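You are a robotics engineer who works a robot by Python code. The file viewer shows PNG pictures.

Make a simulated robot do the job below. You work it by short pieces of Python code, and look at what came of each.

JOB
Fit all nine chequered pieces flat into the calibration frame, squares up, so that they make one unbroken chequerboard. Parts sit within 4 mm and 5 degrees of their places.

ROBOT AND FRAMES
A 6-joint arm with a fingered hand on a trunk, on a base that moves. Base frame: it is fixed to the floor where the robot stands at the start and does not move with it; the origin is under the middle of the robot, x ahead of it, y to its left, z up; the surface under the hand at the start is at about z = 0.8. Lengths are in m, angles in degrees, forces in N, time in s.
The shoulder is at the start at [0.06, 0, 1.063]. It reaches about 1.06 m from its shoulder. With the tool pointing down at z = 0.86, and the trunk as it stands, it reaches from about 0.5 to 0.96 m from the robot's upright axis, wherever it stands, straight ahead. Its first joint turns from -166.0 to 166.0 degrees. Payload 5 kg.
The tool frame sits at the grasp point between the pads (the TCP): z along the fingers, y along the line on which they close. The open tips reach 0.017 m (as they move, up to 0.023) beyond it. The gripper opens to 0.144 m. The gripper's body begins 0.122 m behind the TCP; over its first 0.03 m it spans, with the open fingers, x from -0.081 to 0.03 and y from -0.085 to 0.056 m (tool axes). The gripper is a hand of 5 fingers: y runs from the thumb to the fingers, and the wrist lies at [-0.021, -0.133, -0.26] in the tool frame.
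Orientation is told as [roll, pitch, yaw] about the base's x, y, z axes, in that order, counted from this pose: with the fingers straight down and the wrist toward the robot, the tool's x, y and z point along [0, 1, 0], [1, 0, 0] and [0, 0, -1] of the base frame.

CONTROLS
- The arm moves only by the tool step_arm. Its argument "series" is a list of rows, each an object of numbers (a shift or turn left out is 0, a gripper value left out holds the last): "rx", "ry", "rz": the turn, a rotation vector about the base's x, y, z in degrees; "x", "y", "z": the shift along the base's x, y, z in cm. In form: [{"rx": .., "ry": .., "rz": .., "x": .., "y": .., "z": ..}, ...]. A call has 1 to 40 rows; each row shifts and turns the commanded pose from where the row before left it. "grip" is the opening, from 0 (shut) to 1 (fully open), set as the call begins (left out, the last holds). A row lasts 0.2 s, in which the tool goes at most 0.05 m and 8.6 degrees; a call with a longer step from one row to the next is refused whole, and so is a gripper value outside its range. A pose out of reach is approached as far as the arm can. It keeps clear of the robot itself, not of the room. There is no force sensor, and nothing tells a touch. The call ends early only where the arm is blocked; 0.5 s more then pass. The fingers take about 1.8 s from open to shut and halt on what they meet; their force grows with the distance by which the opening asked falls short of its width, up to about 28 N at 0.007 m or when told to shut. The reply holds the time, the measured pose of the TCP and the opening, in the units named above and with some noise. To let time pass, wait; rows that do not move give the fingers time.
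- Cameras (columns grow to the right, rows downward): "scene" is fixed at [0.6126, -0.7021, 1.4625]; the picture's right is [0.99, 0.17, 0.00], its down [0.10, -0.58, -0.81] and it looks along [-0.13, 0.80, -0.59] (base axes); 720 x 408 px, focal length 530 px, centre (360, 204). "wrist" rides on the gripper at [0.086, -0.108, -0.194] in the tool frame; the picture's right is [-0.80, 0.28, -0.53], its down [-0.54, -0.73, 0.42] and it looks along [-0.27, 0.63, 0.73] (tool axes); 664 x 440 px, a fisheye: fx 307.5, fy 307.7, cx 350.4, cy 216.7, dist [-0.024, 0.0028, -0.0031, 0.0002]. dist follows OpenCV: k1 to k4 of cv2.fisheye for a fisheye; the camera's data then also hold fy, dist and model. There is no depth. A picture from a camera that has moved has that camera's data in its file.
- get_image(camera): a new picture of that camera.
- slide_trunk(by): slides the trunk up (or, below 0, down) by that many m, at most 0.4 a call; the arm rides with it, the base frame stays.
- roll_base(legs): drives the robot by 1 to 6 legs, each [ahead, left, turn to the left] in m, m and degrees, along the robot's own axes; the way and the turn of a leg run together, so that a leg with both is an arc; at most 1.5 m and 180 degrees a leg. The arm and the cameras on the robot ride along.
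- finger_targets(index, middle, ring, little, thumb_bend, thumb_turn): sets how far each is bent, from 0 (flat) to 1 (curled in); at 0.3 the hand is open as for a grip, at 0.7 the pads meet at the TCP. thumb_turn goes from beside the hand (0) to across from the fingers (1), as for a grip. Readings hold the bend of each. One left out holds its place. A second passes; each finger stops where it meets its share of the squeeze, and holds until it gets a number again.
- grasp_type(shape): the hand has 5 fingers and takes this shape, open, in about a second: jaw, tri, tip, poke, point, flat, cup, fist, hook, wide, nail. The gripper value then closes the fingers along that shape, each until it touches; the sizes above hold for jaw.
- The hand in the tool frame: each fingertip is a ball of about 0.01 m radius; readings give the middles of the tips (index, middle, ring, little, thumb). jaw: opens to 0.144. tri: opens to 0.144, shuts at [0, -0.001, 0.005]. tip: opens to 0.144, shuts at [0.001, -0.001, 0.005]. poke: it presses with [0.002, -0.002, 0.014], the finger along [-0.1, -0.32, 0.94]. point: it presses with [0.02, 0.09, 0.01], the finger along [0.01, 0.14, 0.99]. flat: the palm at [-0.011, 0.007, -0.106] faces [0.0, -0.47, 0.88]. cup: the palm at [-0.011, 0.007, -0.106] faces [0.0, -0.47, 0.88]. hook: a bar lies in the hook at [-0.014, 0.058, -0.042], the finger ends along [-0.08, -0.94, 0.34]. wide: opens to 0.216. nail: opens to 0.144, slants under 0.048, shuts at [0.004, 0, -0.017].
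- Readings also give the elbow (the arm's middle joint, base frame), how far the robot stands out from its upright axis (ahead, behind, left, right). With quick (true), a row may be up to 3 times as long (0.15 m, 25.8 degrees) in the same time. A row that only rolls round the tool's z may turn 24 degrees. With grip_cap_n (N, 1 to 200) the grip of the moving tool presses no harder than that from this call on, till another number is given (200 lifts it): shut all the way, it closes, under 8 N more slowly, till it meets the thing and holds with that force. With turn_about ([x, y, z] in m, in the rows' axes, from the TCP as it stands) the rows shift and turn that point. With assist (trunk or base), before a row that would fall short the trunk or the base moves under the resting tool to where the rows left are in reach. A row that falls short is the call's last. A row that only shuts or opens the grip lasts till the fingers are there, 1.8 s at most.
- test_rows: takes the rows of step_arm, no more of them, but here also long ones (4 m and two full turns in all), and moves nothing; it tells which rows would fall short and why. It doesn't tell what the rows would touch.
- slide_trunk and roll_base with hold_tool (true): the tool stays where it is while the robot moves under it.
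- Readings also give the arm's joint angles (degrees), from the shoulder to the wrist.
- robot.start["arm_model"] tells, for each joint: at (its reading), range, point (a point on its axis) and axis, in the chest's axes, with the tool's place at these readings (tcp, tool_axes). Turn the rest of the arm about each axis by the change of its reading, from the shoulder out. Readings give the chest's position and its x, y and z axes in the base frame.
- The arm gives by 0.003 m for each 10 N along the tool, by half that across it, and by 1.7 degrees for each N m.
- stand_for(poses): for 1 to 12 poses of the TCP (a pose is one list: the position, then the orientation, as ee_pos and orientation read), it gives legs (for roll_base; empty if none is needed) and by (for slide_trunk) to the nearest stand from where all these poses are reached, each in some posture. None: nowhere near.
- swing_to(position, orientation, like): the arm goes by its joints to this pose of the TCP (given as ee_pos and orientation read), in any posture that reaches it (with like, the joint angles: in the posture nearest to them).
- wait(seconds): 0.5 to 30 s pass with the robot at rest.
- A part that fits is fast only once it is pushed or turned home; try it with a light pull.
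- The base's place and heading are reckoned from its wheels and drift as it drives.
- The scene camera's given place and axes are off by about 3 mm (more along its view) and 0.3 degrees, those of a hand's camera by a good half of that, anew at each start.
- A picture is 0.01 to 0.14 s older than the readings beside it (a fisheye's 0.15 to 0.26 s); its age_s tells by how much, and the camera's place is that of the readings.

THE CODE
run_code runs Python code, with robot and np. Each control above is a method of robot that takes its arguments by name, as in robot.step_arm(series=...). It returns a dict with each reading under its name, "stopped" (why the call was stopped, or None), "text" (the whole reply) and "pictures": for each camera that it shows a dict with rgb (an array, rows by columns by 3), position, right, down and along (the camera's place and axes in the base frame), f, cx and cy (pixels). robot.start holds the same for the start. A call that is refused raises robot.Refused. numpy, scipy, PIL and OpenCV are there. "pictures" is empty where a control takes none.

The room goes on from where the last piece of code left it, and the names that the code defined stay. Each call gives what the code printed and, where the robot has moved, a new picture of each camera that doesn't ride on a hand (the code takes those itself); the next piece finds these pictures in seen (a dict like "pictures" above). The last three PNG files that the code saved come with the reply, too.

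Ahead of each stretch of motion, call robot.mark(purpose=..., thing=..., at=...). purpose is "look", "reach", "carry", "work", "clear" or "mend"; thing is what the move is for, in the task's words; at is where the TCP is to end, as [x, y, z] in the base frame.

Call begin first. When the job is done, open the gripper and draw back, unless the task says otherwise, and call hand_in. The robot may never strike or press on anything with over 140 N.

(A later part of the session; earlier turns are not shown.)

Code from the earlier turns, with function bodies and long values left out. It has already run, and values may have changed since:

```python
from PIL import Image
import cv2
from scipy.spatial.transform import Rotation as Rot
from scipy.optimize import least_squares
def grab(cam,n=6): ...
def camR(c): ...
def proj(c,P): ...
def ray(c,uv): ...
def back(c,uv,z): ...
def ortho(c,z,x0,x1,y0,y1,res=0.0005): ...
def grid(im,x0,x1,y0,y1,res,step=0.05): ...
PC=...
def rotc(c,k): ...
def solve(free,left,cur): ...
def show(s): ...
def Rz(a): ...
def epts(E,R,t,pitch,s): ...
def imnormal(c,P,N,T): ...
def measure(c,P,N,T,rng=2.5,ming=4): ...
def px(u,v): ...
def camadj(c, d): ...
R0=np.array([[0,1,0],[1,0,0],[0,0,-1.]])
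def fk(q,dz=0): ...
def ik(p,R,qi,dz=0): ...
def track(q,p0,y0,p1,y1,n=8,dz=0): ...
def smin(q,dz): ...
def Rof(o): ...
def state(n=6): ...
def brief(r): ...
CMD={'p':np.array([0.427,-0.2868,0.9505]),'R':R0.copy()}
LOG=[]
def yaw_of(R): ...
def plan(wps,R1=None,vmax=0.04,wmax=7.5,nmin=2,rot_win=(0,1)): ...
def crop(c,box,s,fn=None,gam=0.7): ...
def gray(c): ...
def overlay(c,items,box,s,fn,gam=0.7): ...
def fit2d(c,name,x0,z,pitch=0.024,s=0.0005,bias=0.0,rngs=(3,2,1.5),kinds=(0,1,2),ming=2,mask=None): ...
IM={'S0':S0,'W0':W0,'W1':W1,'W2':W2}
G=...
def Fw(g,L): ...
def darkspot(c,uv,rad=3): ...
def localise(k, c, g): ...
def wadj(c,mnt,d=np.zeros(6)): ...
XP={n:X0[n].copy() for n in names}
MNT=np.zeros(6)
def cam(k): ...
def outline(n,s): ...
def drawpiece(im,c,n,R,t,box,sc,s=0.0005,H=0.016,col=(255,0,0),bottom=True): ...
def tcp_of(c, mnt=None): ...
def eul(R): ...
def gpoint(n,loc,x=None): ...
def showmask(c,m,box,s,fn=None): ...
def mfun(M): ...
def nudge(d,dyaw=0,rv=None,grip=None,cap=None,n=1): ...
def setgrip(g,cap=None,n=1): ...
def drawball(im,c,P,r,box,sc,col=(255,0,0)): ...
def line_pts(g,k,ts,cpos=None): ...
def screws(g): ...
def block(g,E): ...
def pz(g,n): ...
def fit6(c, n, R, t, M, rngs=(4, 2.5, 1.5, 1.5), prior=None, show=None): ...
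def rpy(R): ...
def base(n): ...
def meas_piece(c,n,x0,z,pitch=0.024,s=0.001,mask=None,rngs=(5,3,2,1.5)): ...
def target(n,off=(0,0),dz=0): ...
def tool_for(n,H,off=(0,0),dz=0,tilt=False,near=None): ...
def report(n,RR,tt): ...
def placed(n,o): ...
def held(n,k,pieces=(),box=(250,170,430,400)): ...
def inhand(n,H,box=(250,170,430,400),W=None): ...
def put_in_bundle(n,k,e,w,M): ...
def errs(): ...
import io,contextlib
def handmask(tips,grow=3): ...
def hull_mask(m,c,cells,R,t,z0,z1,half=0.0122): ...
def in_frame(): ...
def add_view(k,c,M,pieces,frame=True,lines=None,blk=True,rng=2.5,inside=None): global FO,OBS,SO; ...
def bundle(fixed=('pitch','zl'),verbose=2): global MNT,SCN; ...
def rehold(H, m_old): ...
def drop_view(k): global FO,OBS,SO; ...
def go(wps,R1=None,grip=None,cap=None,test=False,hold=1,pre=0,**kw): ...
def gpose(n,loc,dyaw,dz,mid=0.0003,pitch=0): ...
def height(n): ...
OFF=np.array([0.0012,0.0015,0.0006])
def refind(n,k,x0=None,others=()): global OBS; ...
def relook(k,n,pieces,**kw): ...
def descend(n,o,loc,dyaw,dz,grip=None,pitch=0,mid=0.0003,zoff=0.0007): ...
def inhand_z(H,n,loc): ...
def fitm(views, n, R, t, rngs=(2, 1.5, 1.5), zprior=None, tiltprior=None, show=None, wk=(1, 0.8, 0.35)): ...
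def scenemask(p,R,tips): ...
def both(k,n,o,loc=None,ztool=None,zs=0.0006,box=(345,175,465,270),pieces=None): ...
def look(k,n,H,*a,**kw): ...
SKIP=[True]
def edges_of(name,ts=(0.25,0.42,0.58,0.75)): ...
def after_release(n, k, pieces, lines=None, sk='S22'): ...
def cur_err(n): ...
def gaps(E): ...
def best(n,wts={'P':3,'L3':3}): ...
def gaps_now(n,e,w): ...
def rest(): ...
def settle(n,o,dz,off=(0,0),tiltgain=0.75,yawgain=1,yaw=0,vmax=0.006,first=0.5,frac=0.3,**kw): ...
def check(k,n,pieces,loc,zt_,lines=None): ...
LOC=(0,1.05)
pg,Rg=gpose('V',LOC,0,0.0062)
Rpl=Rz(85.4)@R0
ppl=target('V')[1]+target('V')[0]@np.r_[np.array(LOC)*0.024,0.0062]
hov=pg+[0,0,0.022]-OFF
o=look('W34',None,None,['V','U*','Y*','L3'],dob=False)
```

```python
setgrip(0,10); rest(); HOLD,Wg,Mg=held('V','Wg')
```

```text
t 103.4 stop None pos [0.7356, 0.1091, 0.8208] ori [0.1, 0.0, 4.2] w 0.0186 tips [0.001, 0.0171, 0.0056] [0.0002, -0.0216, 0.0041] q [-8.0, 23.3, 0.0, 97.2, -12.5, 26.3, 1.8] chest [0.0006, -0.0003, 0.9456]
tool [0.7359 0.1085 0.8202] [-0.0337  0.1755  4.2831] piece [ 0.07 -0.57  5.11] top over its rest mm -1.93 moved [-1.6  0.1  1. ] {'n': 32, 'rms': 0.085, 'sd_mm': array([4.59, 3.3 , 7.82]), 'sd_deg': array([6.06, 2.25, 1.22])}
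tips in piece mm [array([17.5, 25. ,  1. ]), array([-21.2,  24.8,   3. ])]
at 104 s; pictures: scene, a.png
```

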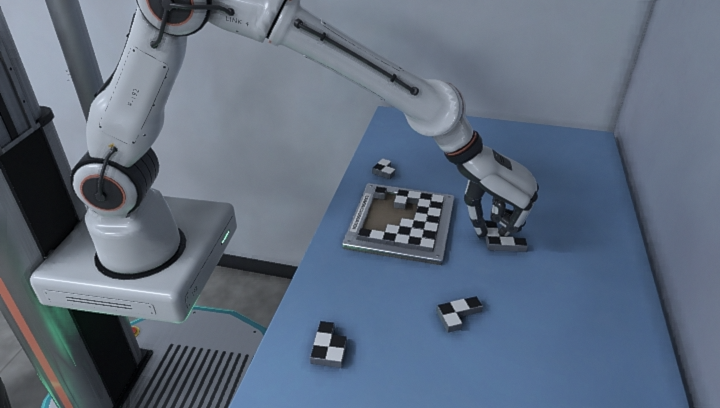

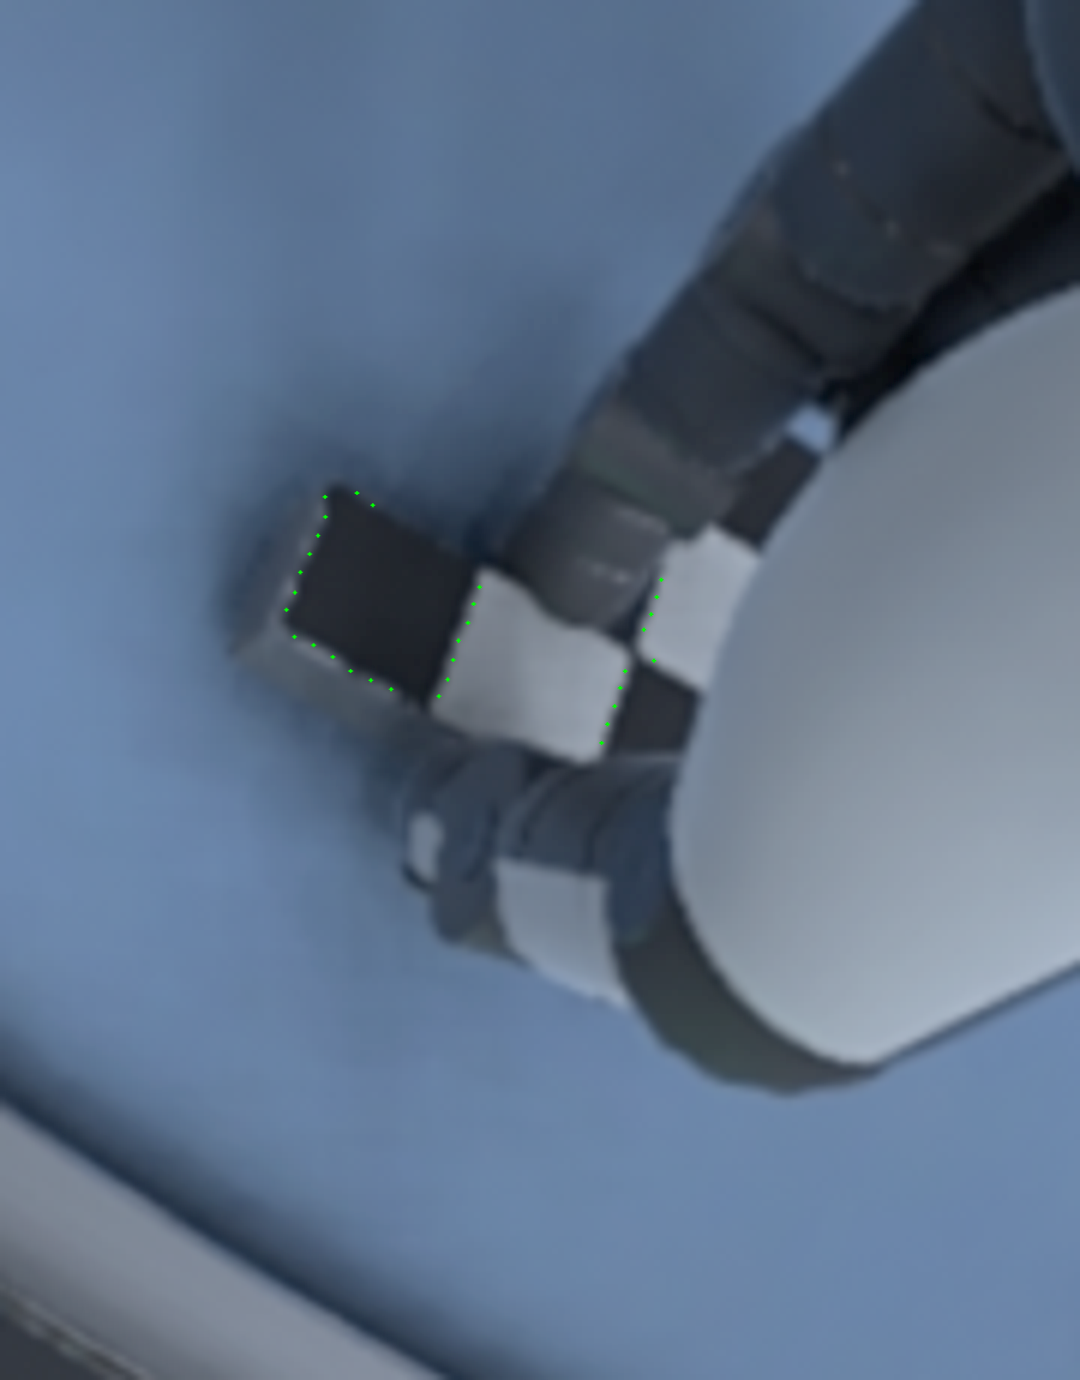

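```python
def polymask(polys,box,sc,grow=1):
    m=np.zeros((440,664),np.uint8)
    for pl in polys: cv2.fillPoly(m,[np.round((np.array(pl)/sc+box[:2]-0.5)*16).astype(np.int32)],1,8,4)
    if grow: m=cv2.dilate(m,cv2.getStructuringElement(cv2.MORPH_ELLIPSE,(2*grow+1,2*grow+1)))
    return m>0
bx=np.array([250,170,430,400])
MV=polymask([[(500,560),(540,490),(600,400),(700,260),(920,0),(1080,0),(1080,290),(900,370),(835,400),(800,405),(785,435),(735,490),(715,525),(665,545),(635,600),(600,628),(555,622),(520,590)],
 [(400,800),(420,755),(460,735),(520,745),(560,762),(680,755),(700,690),(750,560),(830,445),(900,370),(1080,290),(1080,960),(870,1070),(780,1090),(620,1000),(440,935),(405,870)]],bx,6,grow=2)
def tight(M,MV,box=(290,230,400,330)):
    M=M.copy(); M[box[1]:box[3],box[0]:box[2]]=MV[box[1]:box[3],box[0]:box[2]]; return M
def ontable(n,k,pieces,MV=None,sbox=None):
    W=grab('wrist',24); o=look(k,None,None,pieces,dob=False,W=W); M=o['M'] if MV is None else tight(o['M'],MV)
    S=grab('scene',24); Ms=scenemask(o['p'],o['R'],LOG[-1]['fingertips'])
    with contextlib.redirect_stdout(io.StringIO()):
        its=add_view('S22',S,Ms,[q+'*' for q in in_frame()],lines=[],rng=1.5)
    bundle(verbose=0); cw=cam(k); p,R=tcp_of(cw)
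    x,_,_=fit2d(cw,n,XP[n],G['zt'],0.024,0.001,0,(5,3,2),mask=mfun(M)); out=[]
    for vs in ([(cw,M,G['bW'],1)],[(cam('S22'),Ms,G['bS'],1)],[(cw,M,G['bW'],1),(cam('S22'),Ms,G['bS'],1)]):
        sh=[]; RR,tt,info=fitm(vs,n,Rz(x[2]),np.r_[x[:2],G['zt']],zprior=((0,0),G['zt'],0.0002),tiltprior=0.1,show=sh)
        print(np.round((tt-np.r_[XP[n][:2],G['zt']])*1000,2),rpy(RR),info)
    overlay(W,[(sh[0],(0,255,0))],(280,215,410,330),9,'a.png')
    uv=proj(cam('S22'),tt).astype(int); overlay(S,[(sh[1],(0,255,0))],(uv[0]-45,uv[1]-45,uv[0]+55,uv[1]+30),11,'c.png')
    H=(R.T@RR,R.T@(tt-p)); print('tips in piece mm',[np.round((np.array(LOG[-1]['fingertips'][i])-H[1])@H[0]*1000,1) for i in (0,4)],'TCP over top %.2f'%((p[2]-G['zt'])*1000))
    return H
HOLD=ontable('V','W35',['U*','Y*','F*'],MV)
```

```text
W35 U* d mm [ 0.1  -0.18  0.27] 38 0.12
W35 Y* d mm [0.06 0.04 0.04] 40 0.14
W35 F* d mm [ 0.12 -0.01  0.24] 17 0.09
tool [0.7367 0.1089 0.8207] [0.0597 0.101  4.2743] minus cmd [ 0.6  0.8 -0.3] [ 0.08  0.19 -0.1 ] DI [0.6 0.  0.4] [ 0.1  -0.07 -0.01]
[-0.97  0.4  -0.02] [0.01 0.   5.08] {'n': [36], 'rms': 0.091, 'sd_mm': array([0.22, 0.14, 0.21]), 'sd_deg': array([0.1 , 0.1 , 0.56])}
[-1.03  1.07  0.01] [ 0.03 -0.    4.73] {'n': [79], 'rms': 0.092, 'sd_mm': array([0.31, 0.38, 0.2 ]), 'sd_deg': array([0.11, 0.1 , 0.93])}
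[-1.13  0.54  0.25] [0.05 0.   5.05] {'n': [36, 81], 'rms': 0.103, 'sd_mm': array([0.17, 0.11, 0.16]), 'sd_deg': array([0.14, 0.1 , 0.46])}
tips in piece mm [array([18.5, 24.2, -0.7]), array([-20.2,  23.9,   0.9])] TCP over top 5.24
at 104 s; pictures: b.png, a.png, c.png
```

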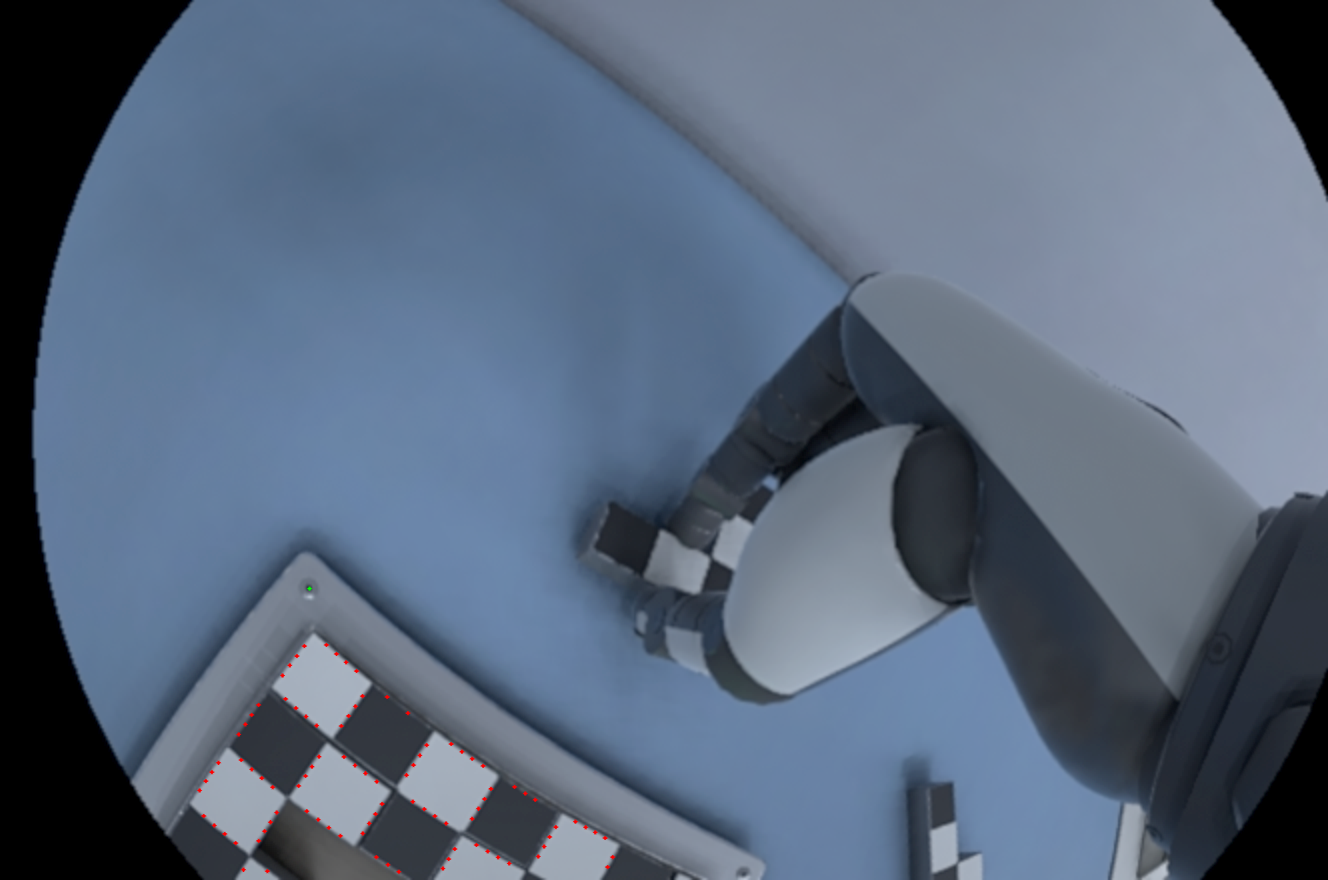

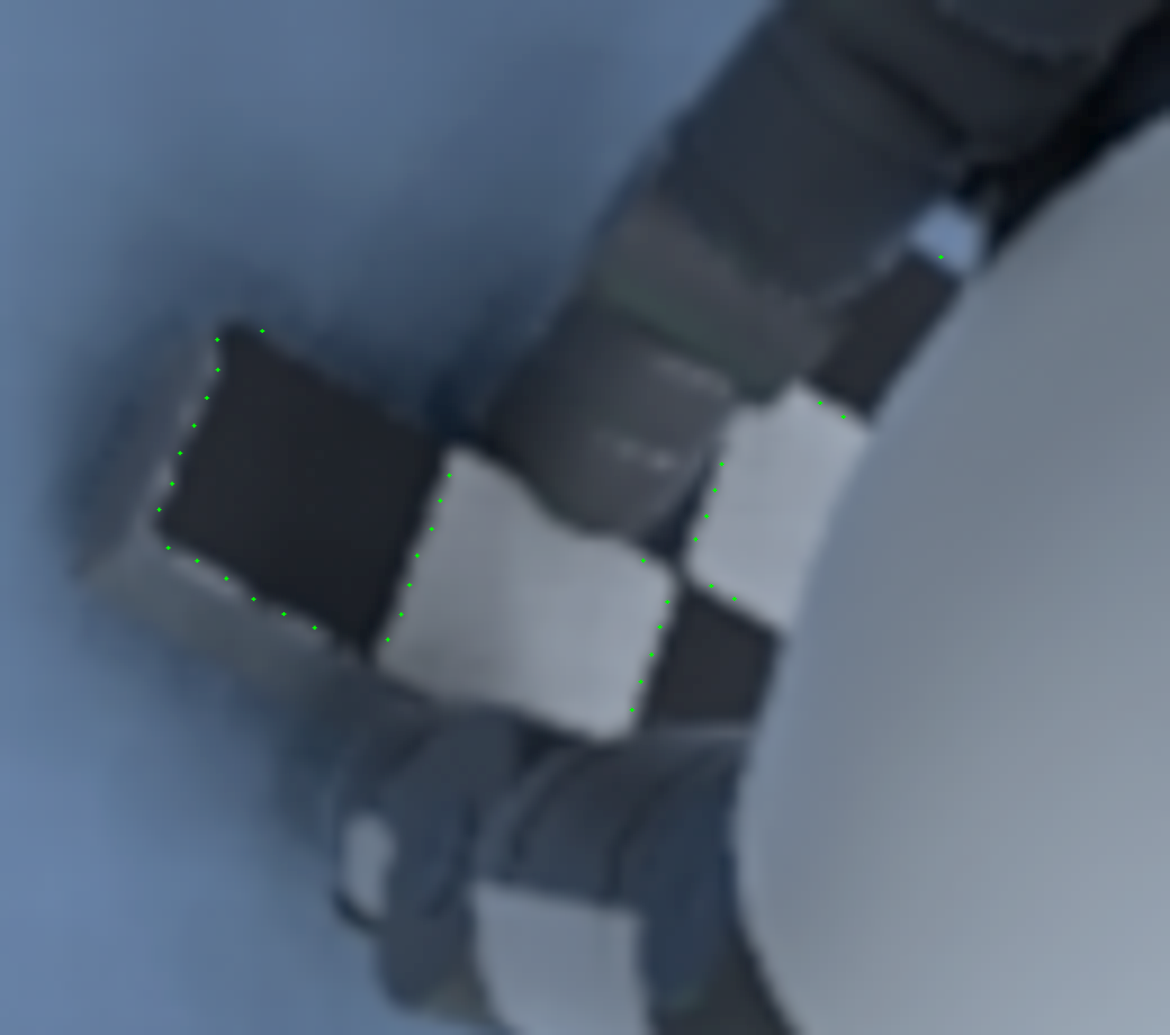

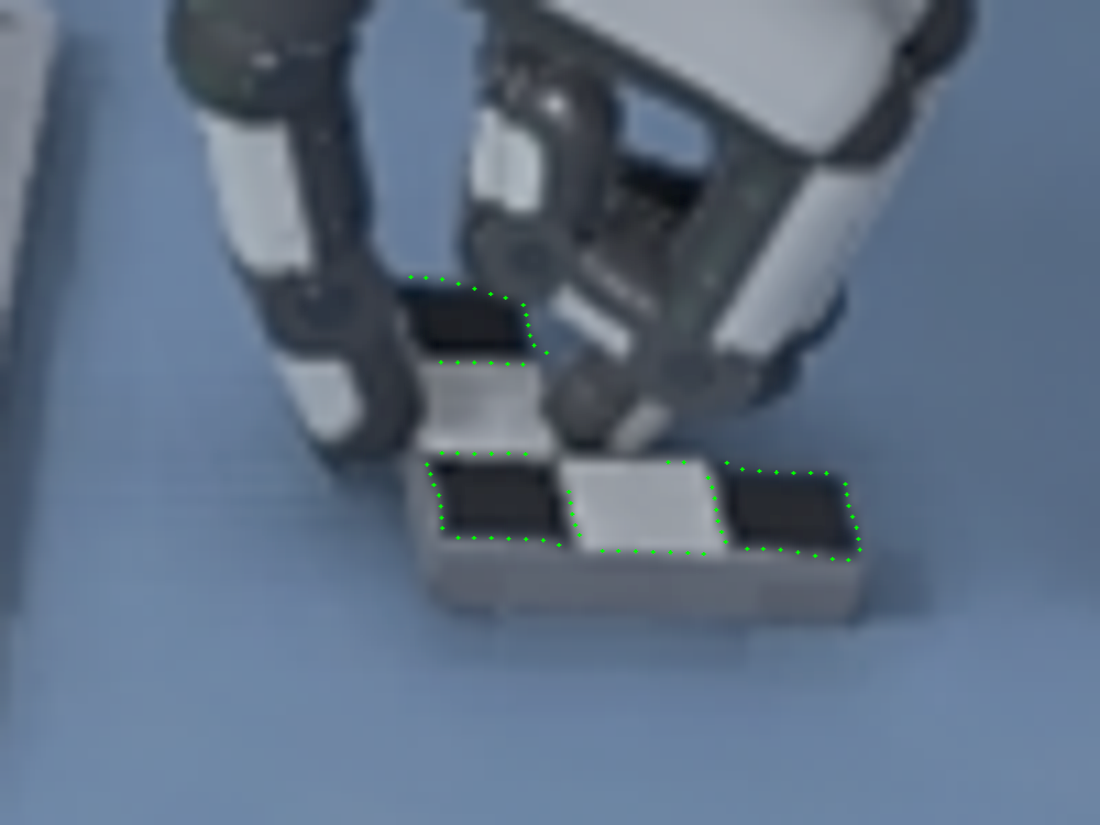

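```python
HV0=HOLD; WV0=IM['W35']
pt,Rt=tool_for('V',HOLD,(0,0.0003),0,tilt=True); print(pt,eul(Rt))
robot.mark(purpose='carry',thing='V-shaped chequered piece',at=[float(v) for v in pt])
go([CMD['p']+[0,0,0.014]],CMD['R'],vmax=0.007,hold=0); rest()
def slip(n,H,W0,MV=None,W=None,box=(280,215,410,330),pr=3.0):
    # compares edge positions with the reference picture (same camera, same fingers)
    W=grab('wrist',24) if W is None else W; M=handmask(LOG[-1]['fingertips']); M=M if MV is None else tight(M,MV); mf=mfun(M)
    E=edges_of(n,(0.15,0.26,0.38,0.5,0.62,0.74,0.85)); s=np.where(E[:,6:7]==1,G['sw'],G['sb']); cm=np.r_[np.mean(PC[n][0],0)*0.024,0]
    c0=wadj(W0,MNT); p0,R0_=tcp_of(c0); c1=wadj(W,MNT); p1,R1_=tcp_of(c1)
    P0,N0,T0=epts(E,R0_@H[0],p0+R0_@H[1],0.024,s); m0,n0,ok0,st0=measure(c0,P0,N0,T0,1.5,1.5); r0=((m0-proj(c0,P0))*n0).sum(1); ok0&=mf(P0,m0)
    def pose(x): RR=Rot.from_rotvec(x[3:]).as_matrix()@H[0]; return RR,x[:3]+Rot.from_rotvec(x[3:]).as_matrix()@(H[1]-[0,0,0.008])+[0,0,0.008]
    x=np.zeros(6)
    for rng in (3,2,1.5):
        Hh=pose(x); P,N,T=epts(E,R1_@Hh[0],p1+R1_@Hh[1],0.024,s); m,nn,ok,st=measure(c1,P,N,T,rng,1.5); ok&=ok0
        w=(np.minimum(np.minimum(st,st0)/20,1)*np.array([1,0.8,0.6])[E[:,6].astype(int)])[ok]
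        def f(x):
            Hh=pose(x); P,_,_=epts(E,R1_@Hh[0],p1+R1_@Hh[1],0.024,s)
            return np.r_[(((m-proj(c1,P))*nn).sum(1)-r0)[ok]*w,0.1*x[:3]/0.0003,0.1*x[3:]/np.radians([0.7,pr,0.7])]
        r=least_squares(f,x,loss='soft_l1',f_scale=0.15,x_scale=[1e-3]*3+[0.02]*3); x=r.x
    print('slip in tool mm',np.round(x[:3]*1000,2),'deg',np.round(np.degrees(x[3:]),2),'sd',np.round(np.degrees(0.1*np.sqrt(np.diag(np.linalg.inv(r.jac.T@r.jac)))[3:]),2),'n',ok.sum(),'rms %.3f'%np.sqrt(np.mean(r.fun**2)))
    a=overlay(W0,[],box,6,None); b=overlay(W,[(m[ok],(0,255,0))],box,6,None); Image.fromarray(np.hstack([a,b])).save('a.png')
    return pose(x)
H2=slip('V',HV0,WV0,MV)
```

```text
[0.549  0.1323 0.8252] [-0.0011  0.0965 84.5943]
t 104.9 stop None pos [0.7356, 0.1098, 0.8343] ori [0.1, 0.0, 4.2] w 0.018 tips [0.001, 0.0171, 0.0056] [0.0002, -0.0216, 0.0041] q [-8.0, 22.4, 0.0, 96.3, -12.6, 28.3, 0.8] chest [0.0005, -0.0003, 0.9456]
   cmd [0.7361 0.1081 0.8349] yaw 4.37 meas-cmd mm [-0.5  1.7 -0.6] rows 3
slip in tool mm [ 0.01 -0.    0.01] deg [-0.03  0.06  0.01] sd [0.25 0.34 0.14] n 37 rms 0.028
at 105 s; pictures: scene, a.png
```

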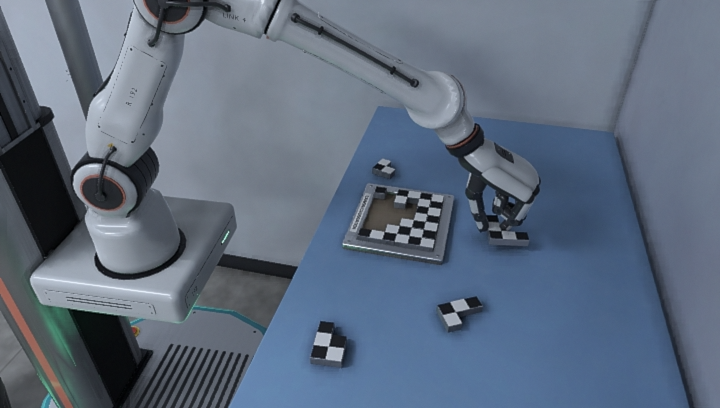

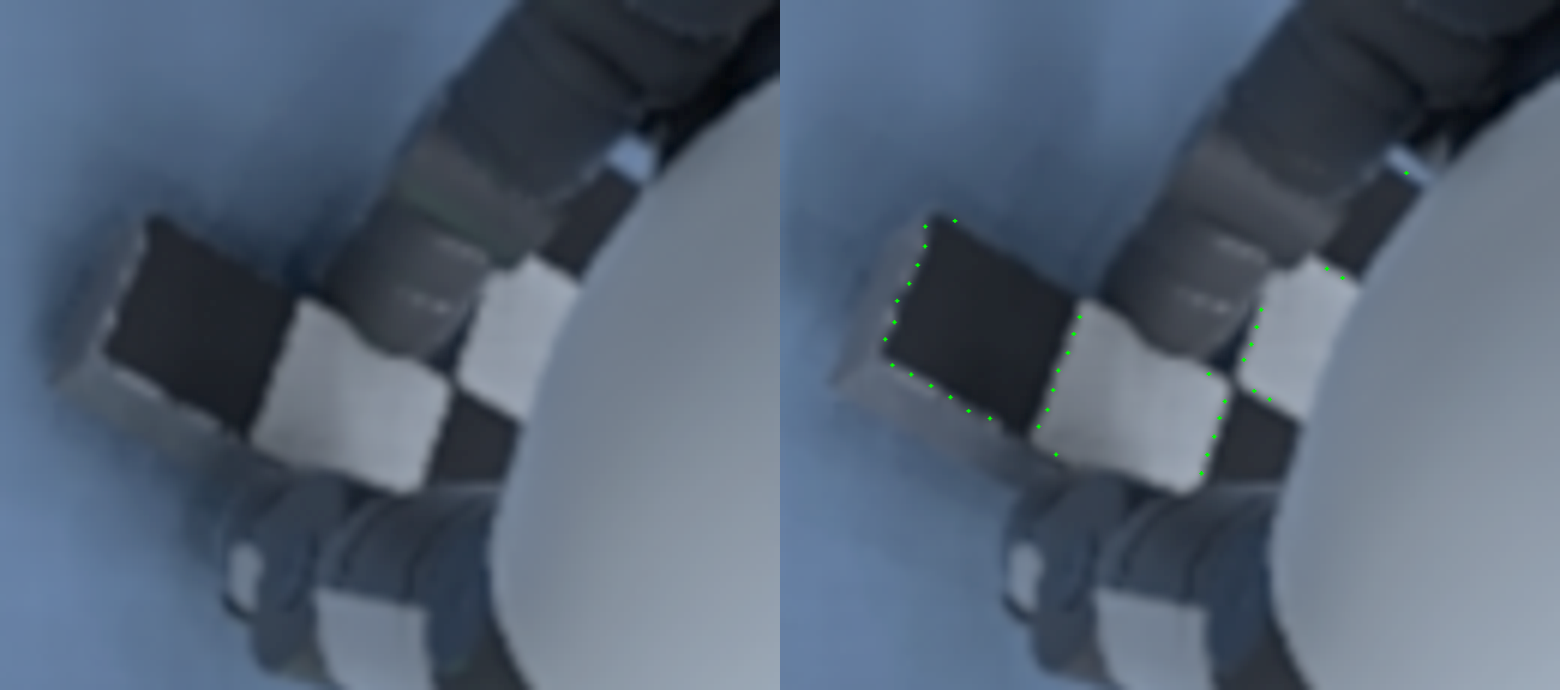

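```python
print(np.round(LOG[-1]['fingertips'],4))
ph,Rh=tool_for('V',HOLD,(0,0.0003),0.0205,tilt=True); Rh=Rz(0.3)@Rh
ph=ph-np.array([0.0005,0.0015,0.0003])
wps=[CMD['p']+[-0.01,0,0.028],np.r_[(CMD['p']*0.4+ph*0.6)[:2],0.868],ph+[0.004,0,0.012],ph]
go(wps,Rh,test=True)
go(wps,Rh,rot_win=(0.08,0.88),hold=0); rest()
H2=slip('V',HV0,WV0,MV); Image.open('a.png').save('d.png')
def check2(k,n,pieces,H,lines=None,**kw):
    # the held piece's place from the camera's pose and the known pose in the hand
    with contextlib.redirect_stdout(io.StringIO()) as buf:
        o=look(k,n,H,pieces,dob=False,lines=lines,**kw)
    for l in buf.getvalue().split('\n'):
        if '* d mm' in l or l.startswith('tool'): print(l)
    o['H']=H; o['RR'],o['tt']=o['R']@H[0],o['p']+o['R']@H[1]; o['e'],o['w']=report(n,o['RR'],o['tt']); gaps_now(n,o['e'],o['w']); return o
o=check2('W36','V',['U*','Y*','N*','T*','F*','L3'],HOLD)
```

```text
[[ 0.001   0.0171  0.0056]
 [-0.0122 -0.003  -0.0823]
 [-0.0346 -0.0071 -0.0917]
 [-0.0531 -0.0079 -0.0997]
 [ 0.0002 -0.0216  0.0041]]
14 every row is in reach
t 109.0 stop None pos [0.5494, 0.1312, 0.8449] ori [0.1, 0.0, 84.8] w 0.018 tips [0.001, 0.0171, 0.0056] [0.0002, -0.0216, 0.0041] q [0.5, 14.0, 0.0, 106.4, 21.2, 74.9, -127.1] chest [0.0003, -0.0004, 0.9456]
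   cmd [0.5485 0.1308 0.8454] yaw 84.89 meas-cmd mm [ 0.9  0.4 -0.5] rows 16
slip in tool mm [ 0.03 -0.13  0.09] deg [ 0.14  0.19 -0.01] sd [0.37 0.37 0.18] n 36 rms 0.054
W36 U* d mm [-0.19 -0.02 -0.36] 14 0.19
W36 Y* d mm [0. 0. 0.] 0 0
W36 N* d mm [-0.02  0.18  0.17] 45 0.21
W36 T* d mm [-0.05 -0.04  0.06] 50 0.19
W36 F* d mm [-0.07 -0.05  0.27] 11 0.18
tool [0.5492 0.1313 0.8459] [-0.0064 -0.11   84.834 ] minus cmd [0.7 0.5 0.5] [-0.01 -0.21 -0.06] DI [-1.4  0.4 -0.5] [-0.03 -0.08 -0.07]
V error in frame axes mm [ 0.1  -0.64 20.69] deg [ 0.21 -0.01  0.24]
gaps mm {'Y': 1.23, 'U': 0.74, 'F': -0.07}
at 110 s; pictures: scene, d.png, a.png, b.png
```

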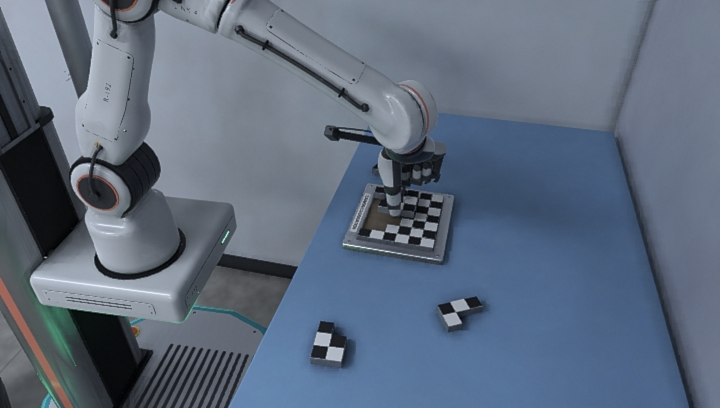

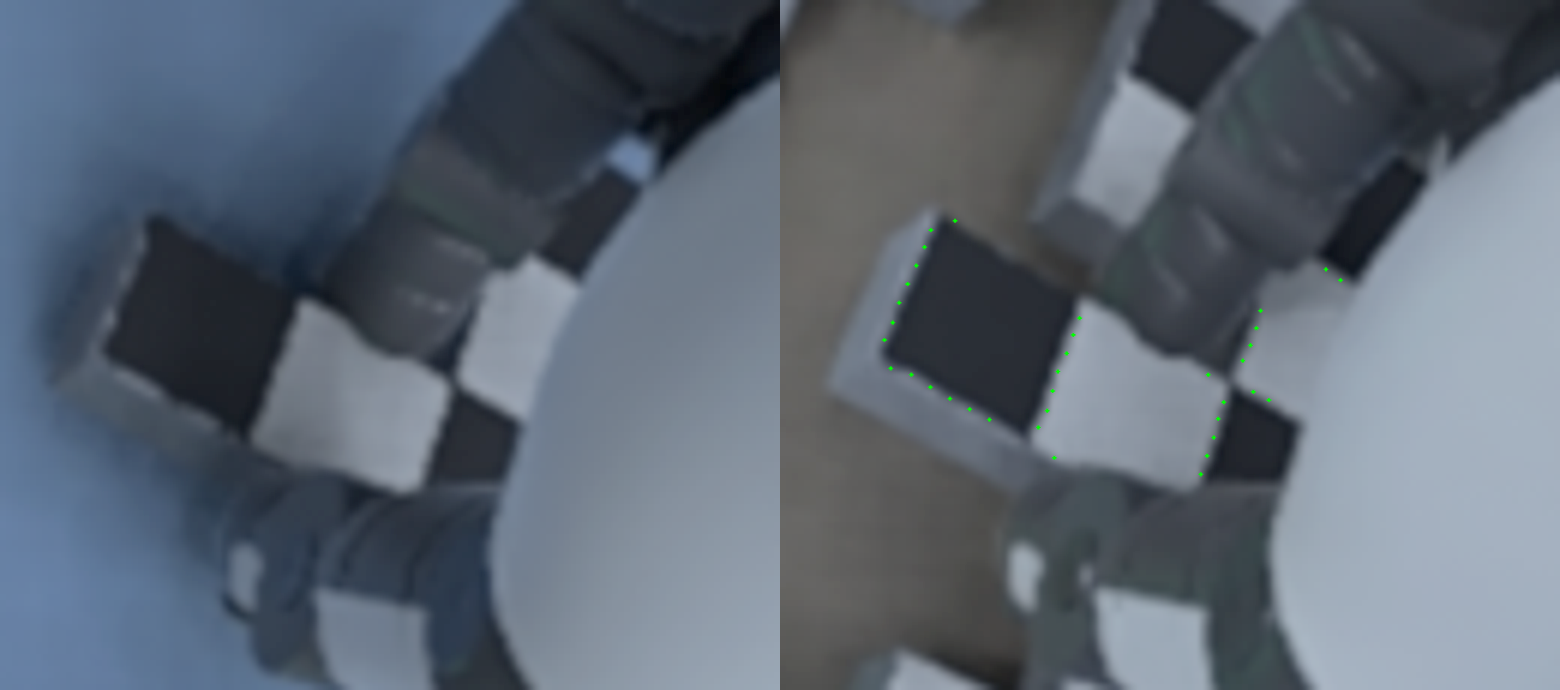

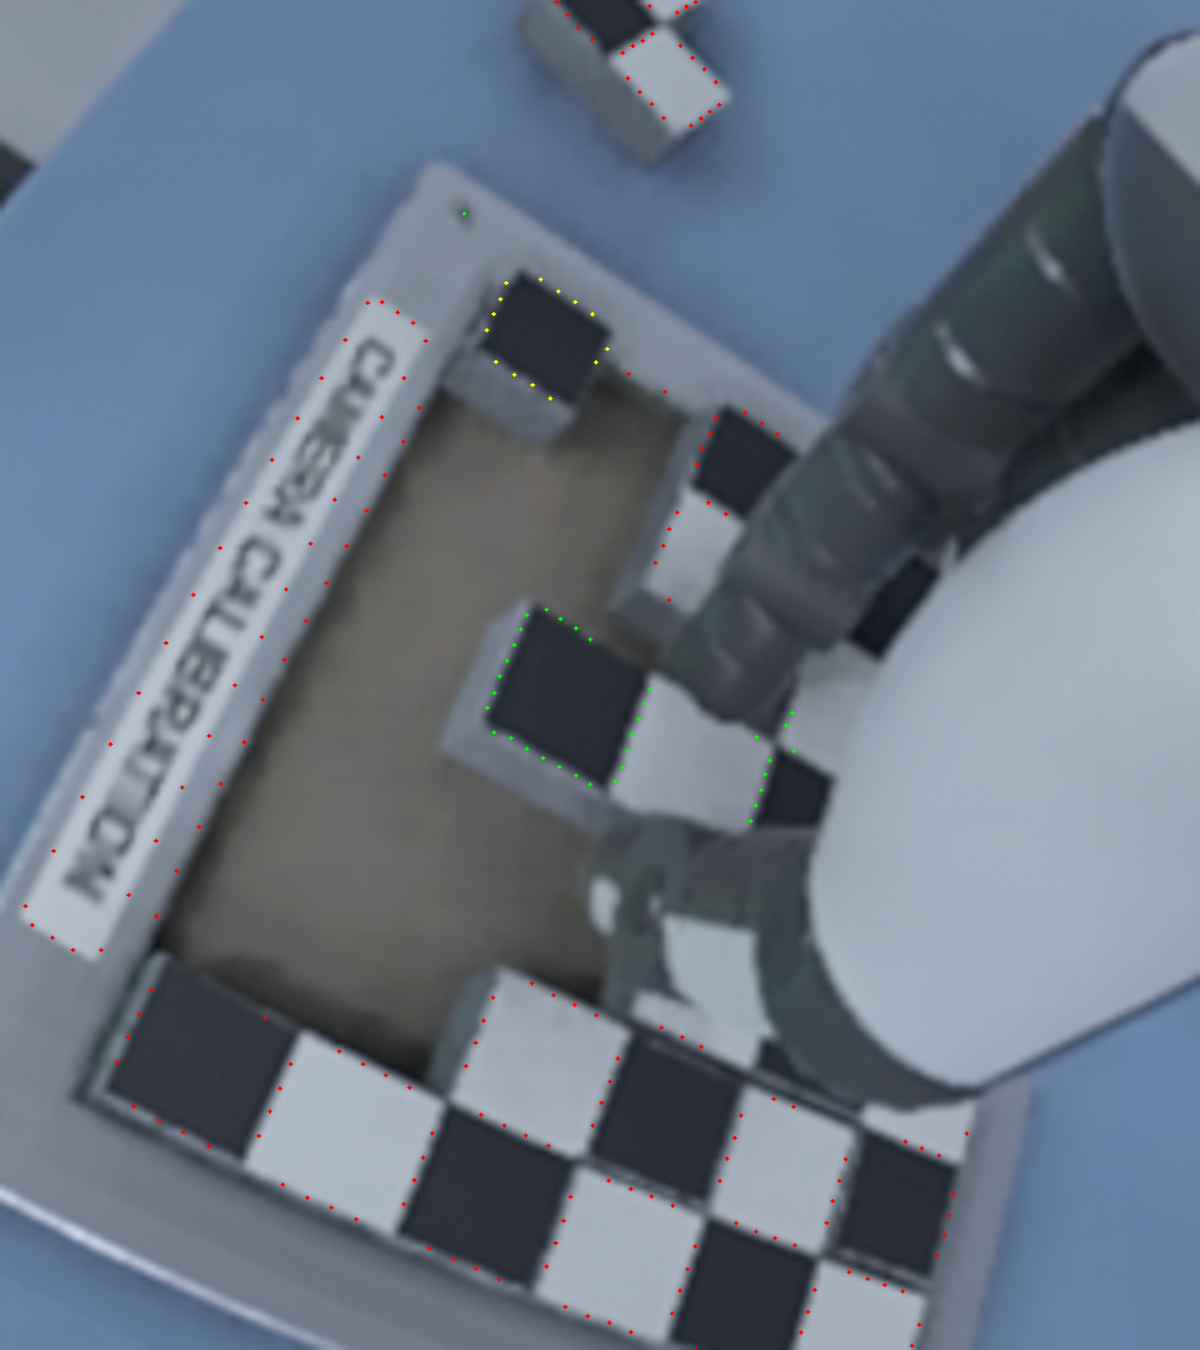

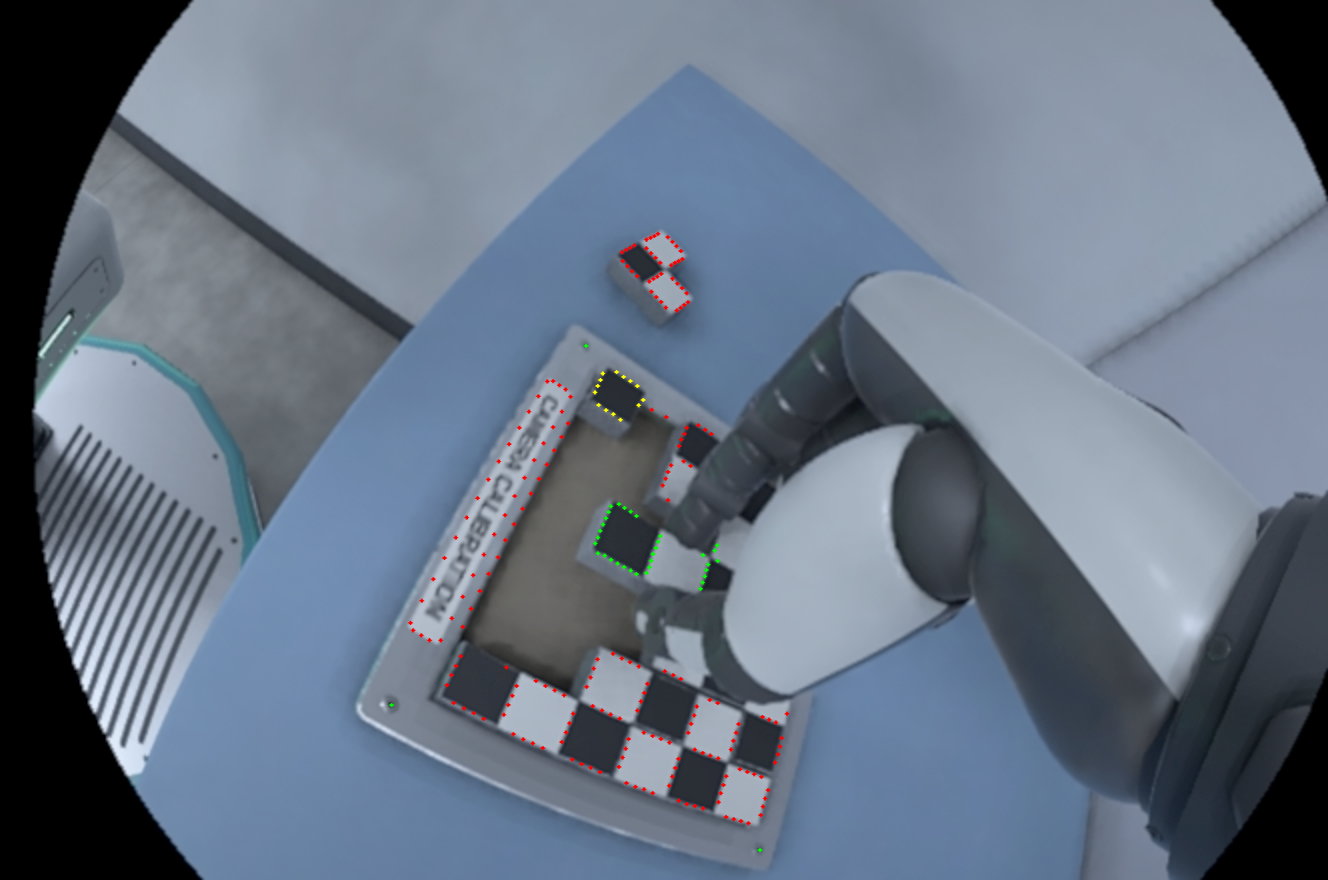

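```python
o['M']=tight(o['M'],MV)
zl=inhand_z(HOLD,'V',LOC); print(zl)
q=both('S22','V',o,LOC,zl,zs=0.0004); gaps_now('V',q['e'],q['w'])
```

```text
0.004969687662748712
V error in frame axes mm [ 0.06 -0.55 20.34] deg [0.08 1.39 0.52]
  both: {'n': [37, 72], 'rms': 0.094, 'sd_mm': array([0.14, 0.22, 0.25]), 'sd_deg': array([0.69, 0.66, 0.41])} top under TCP 5.04
gaps mm {'Y': 1.25, 'U': 0.89, 'F': 0.04}
at 110 s; pictures: c.png
```

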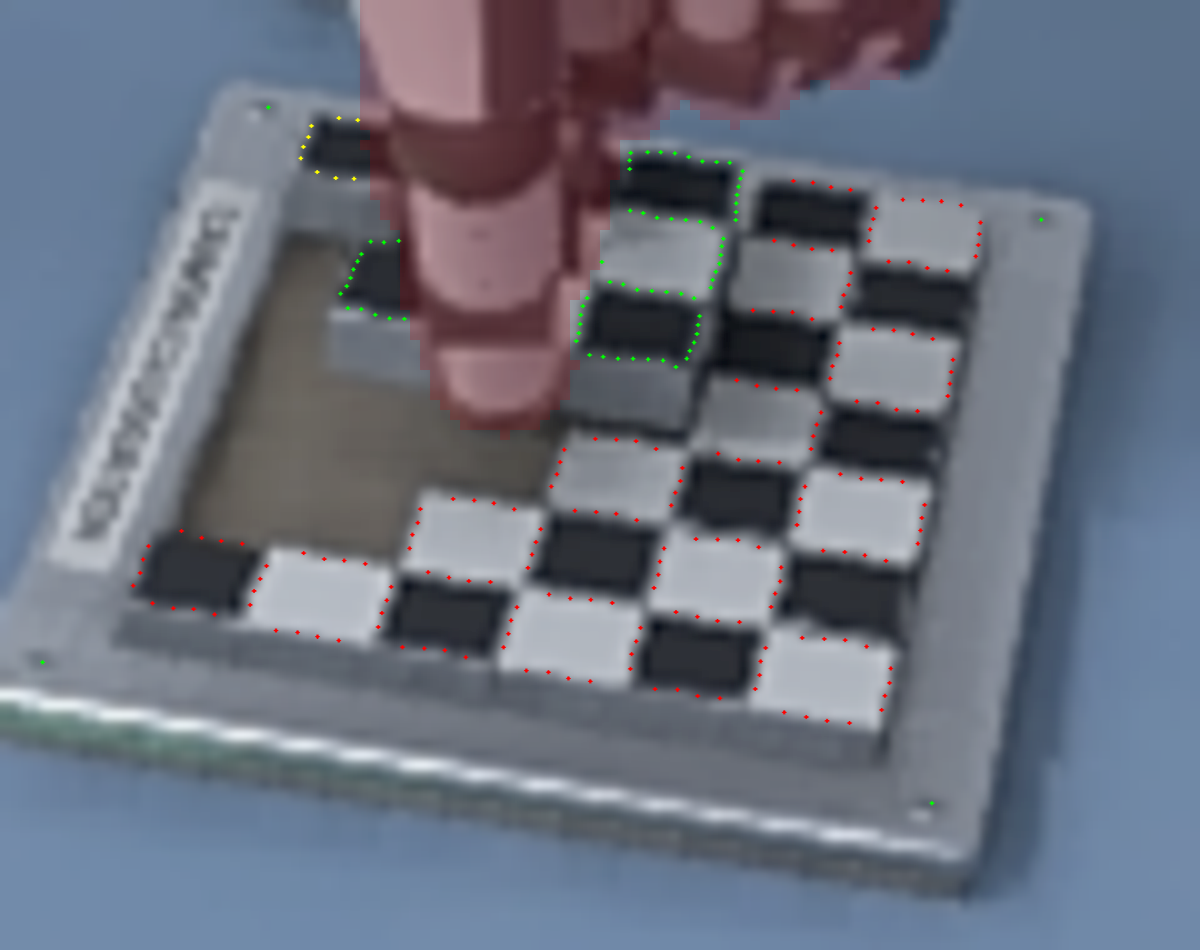

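```python
def nudge(dx,dy,dz,vmax=0.006):
    go([CMD['p']+Rz(G['fa'])@np.array([dx,dy,dz])/1000],CMD['R'],vmax=vmax,nmin=1,hold=0); rest()
nudge(-0.1,0.95,-3.3)
PCS=['U*','N*','T*','F*','L3']
o=check2('W37','V',PCS,HOLD); o['M']=tight(o['M'],MV)
q=both('S22','V',o,LOC,zl,zs=0.0004); gaps_now('V',q['e'],q['w'])
```

```text
t 110.2 stop None pos [0.5495, 0.1332, 0.841] ori [0.2, 0.0, 84.8] w 0.0151 tips [0.001, 0.0183, 0.0061] [0.0, -0.0201, 0.004] q [0.3, 14.4, 0.0, 106.5, 21.6, 74.5, -127.1] chest [0.0002, -0.0004, 0.9456]
   cmd [0.5485 0.1318 0.8421] yaw 84.89 meas-cmd mm [ 1.   1.4 -1.1] rows 1
W37 U* d mm [ 0.19 -0.18 -0.55] 12 0.2
W37 N* d mm [-0.07  0.21  0.25] 45 0.25
W37 T* d mm [-0.03 -0.03  0.07] 52 0.18
W37 F* d mm [0.13 0.09 0.36] 14 0.12
tool [0.5496 0.1332 0.8421] [ 0.094  -0.0894 84.8381] minus cmd [1.1 1.4 0. ] [ 0.1  -0.19 -0.06] DI [ 0.2 -0.1 -1.6] [-0.06 -0.14 -0.03]
V error in frame axes mm [ 0.4   1.24 16.89] deg [0.19 0.09 0.25]
gaps mm {'Y': 0.92, 'U': 0.14, 'F': 1.05}
V error in frame axes mm [ 0.6   1.6  15.88] deg [-1.34  1.29 -0.79]
  both: {'n': [38, 68], 'rms': 0.089, 'sd_mm': array([0.17, 0.25, 0.32]), 'sd_deg': array([0.72, 0.7 , 0.44])} top under TCP 5.39
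gaps mm {'Y': 0.52, 'U': -0.27, 'F': 1.02}
at 111 s; pictures: scene, a.png, b.png, c.png
```

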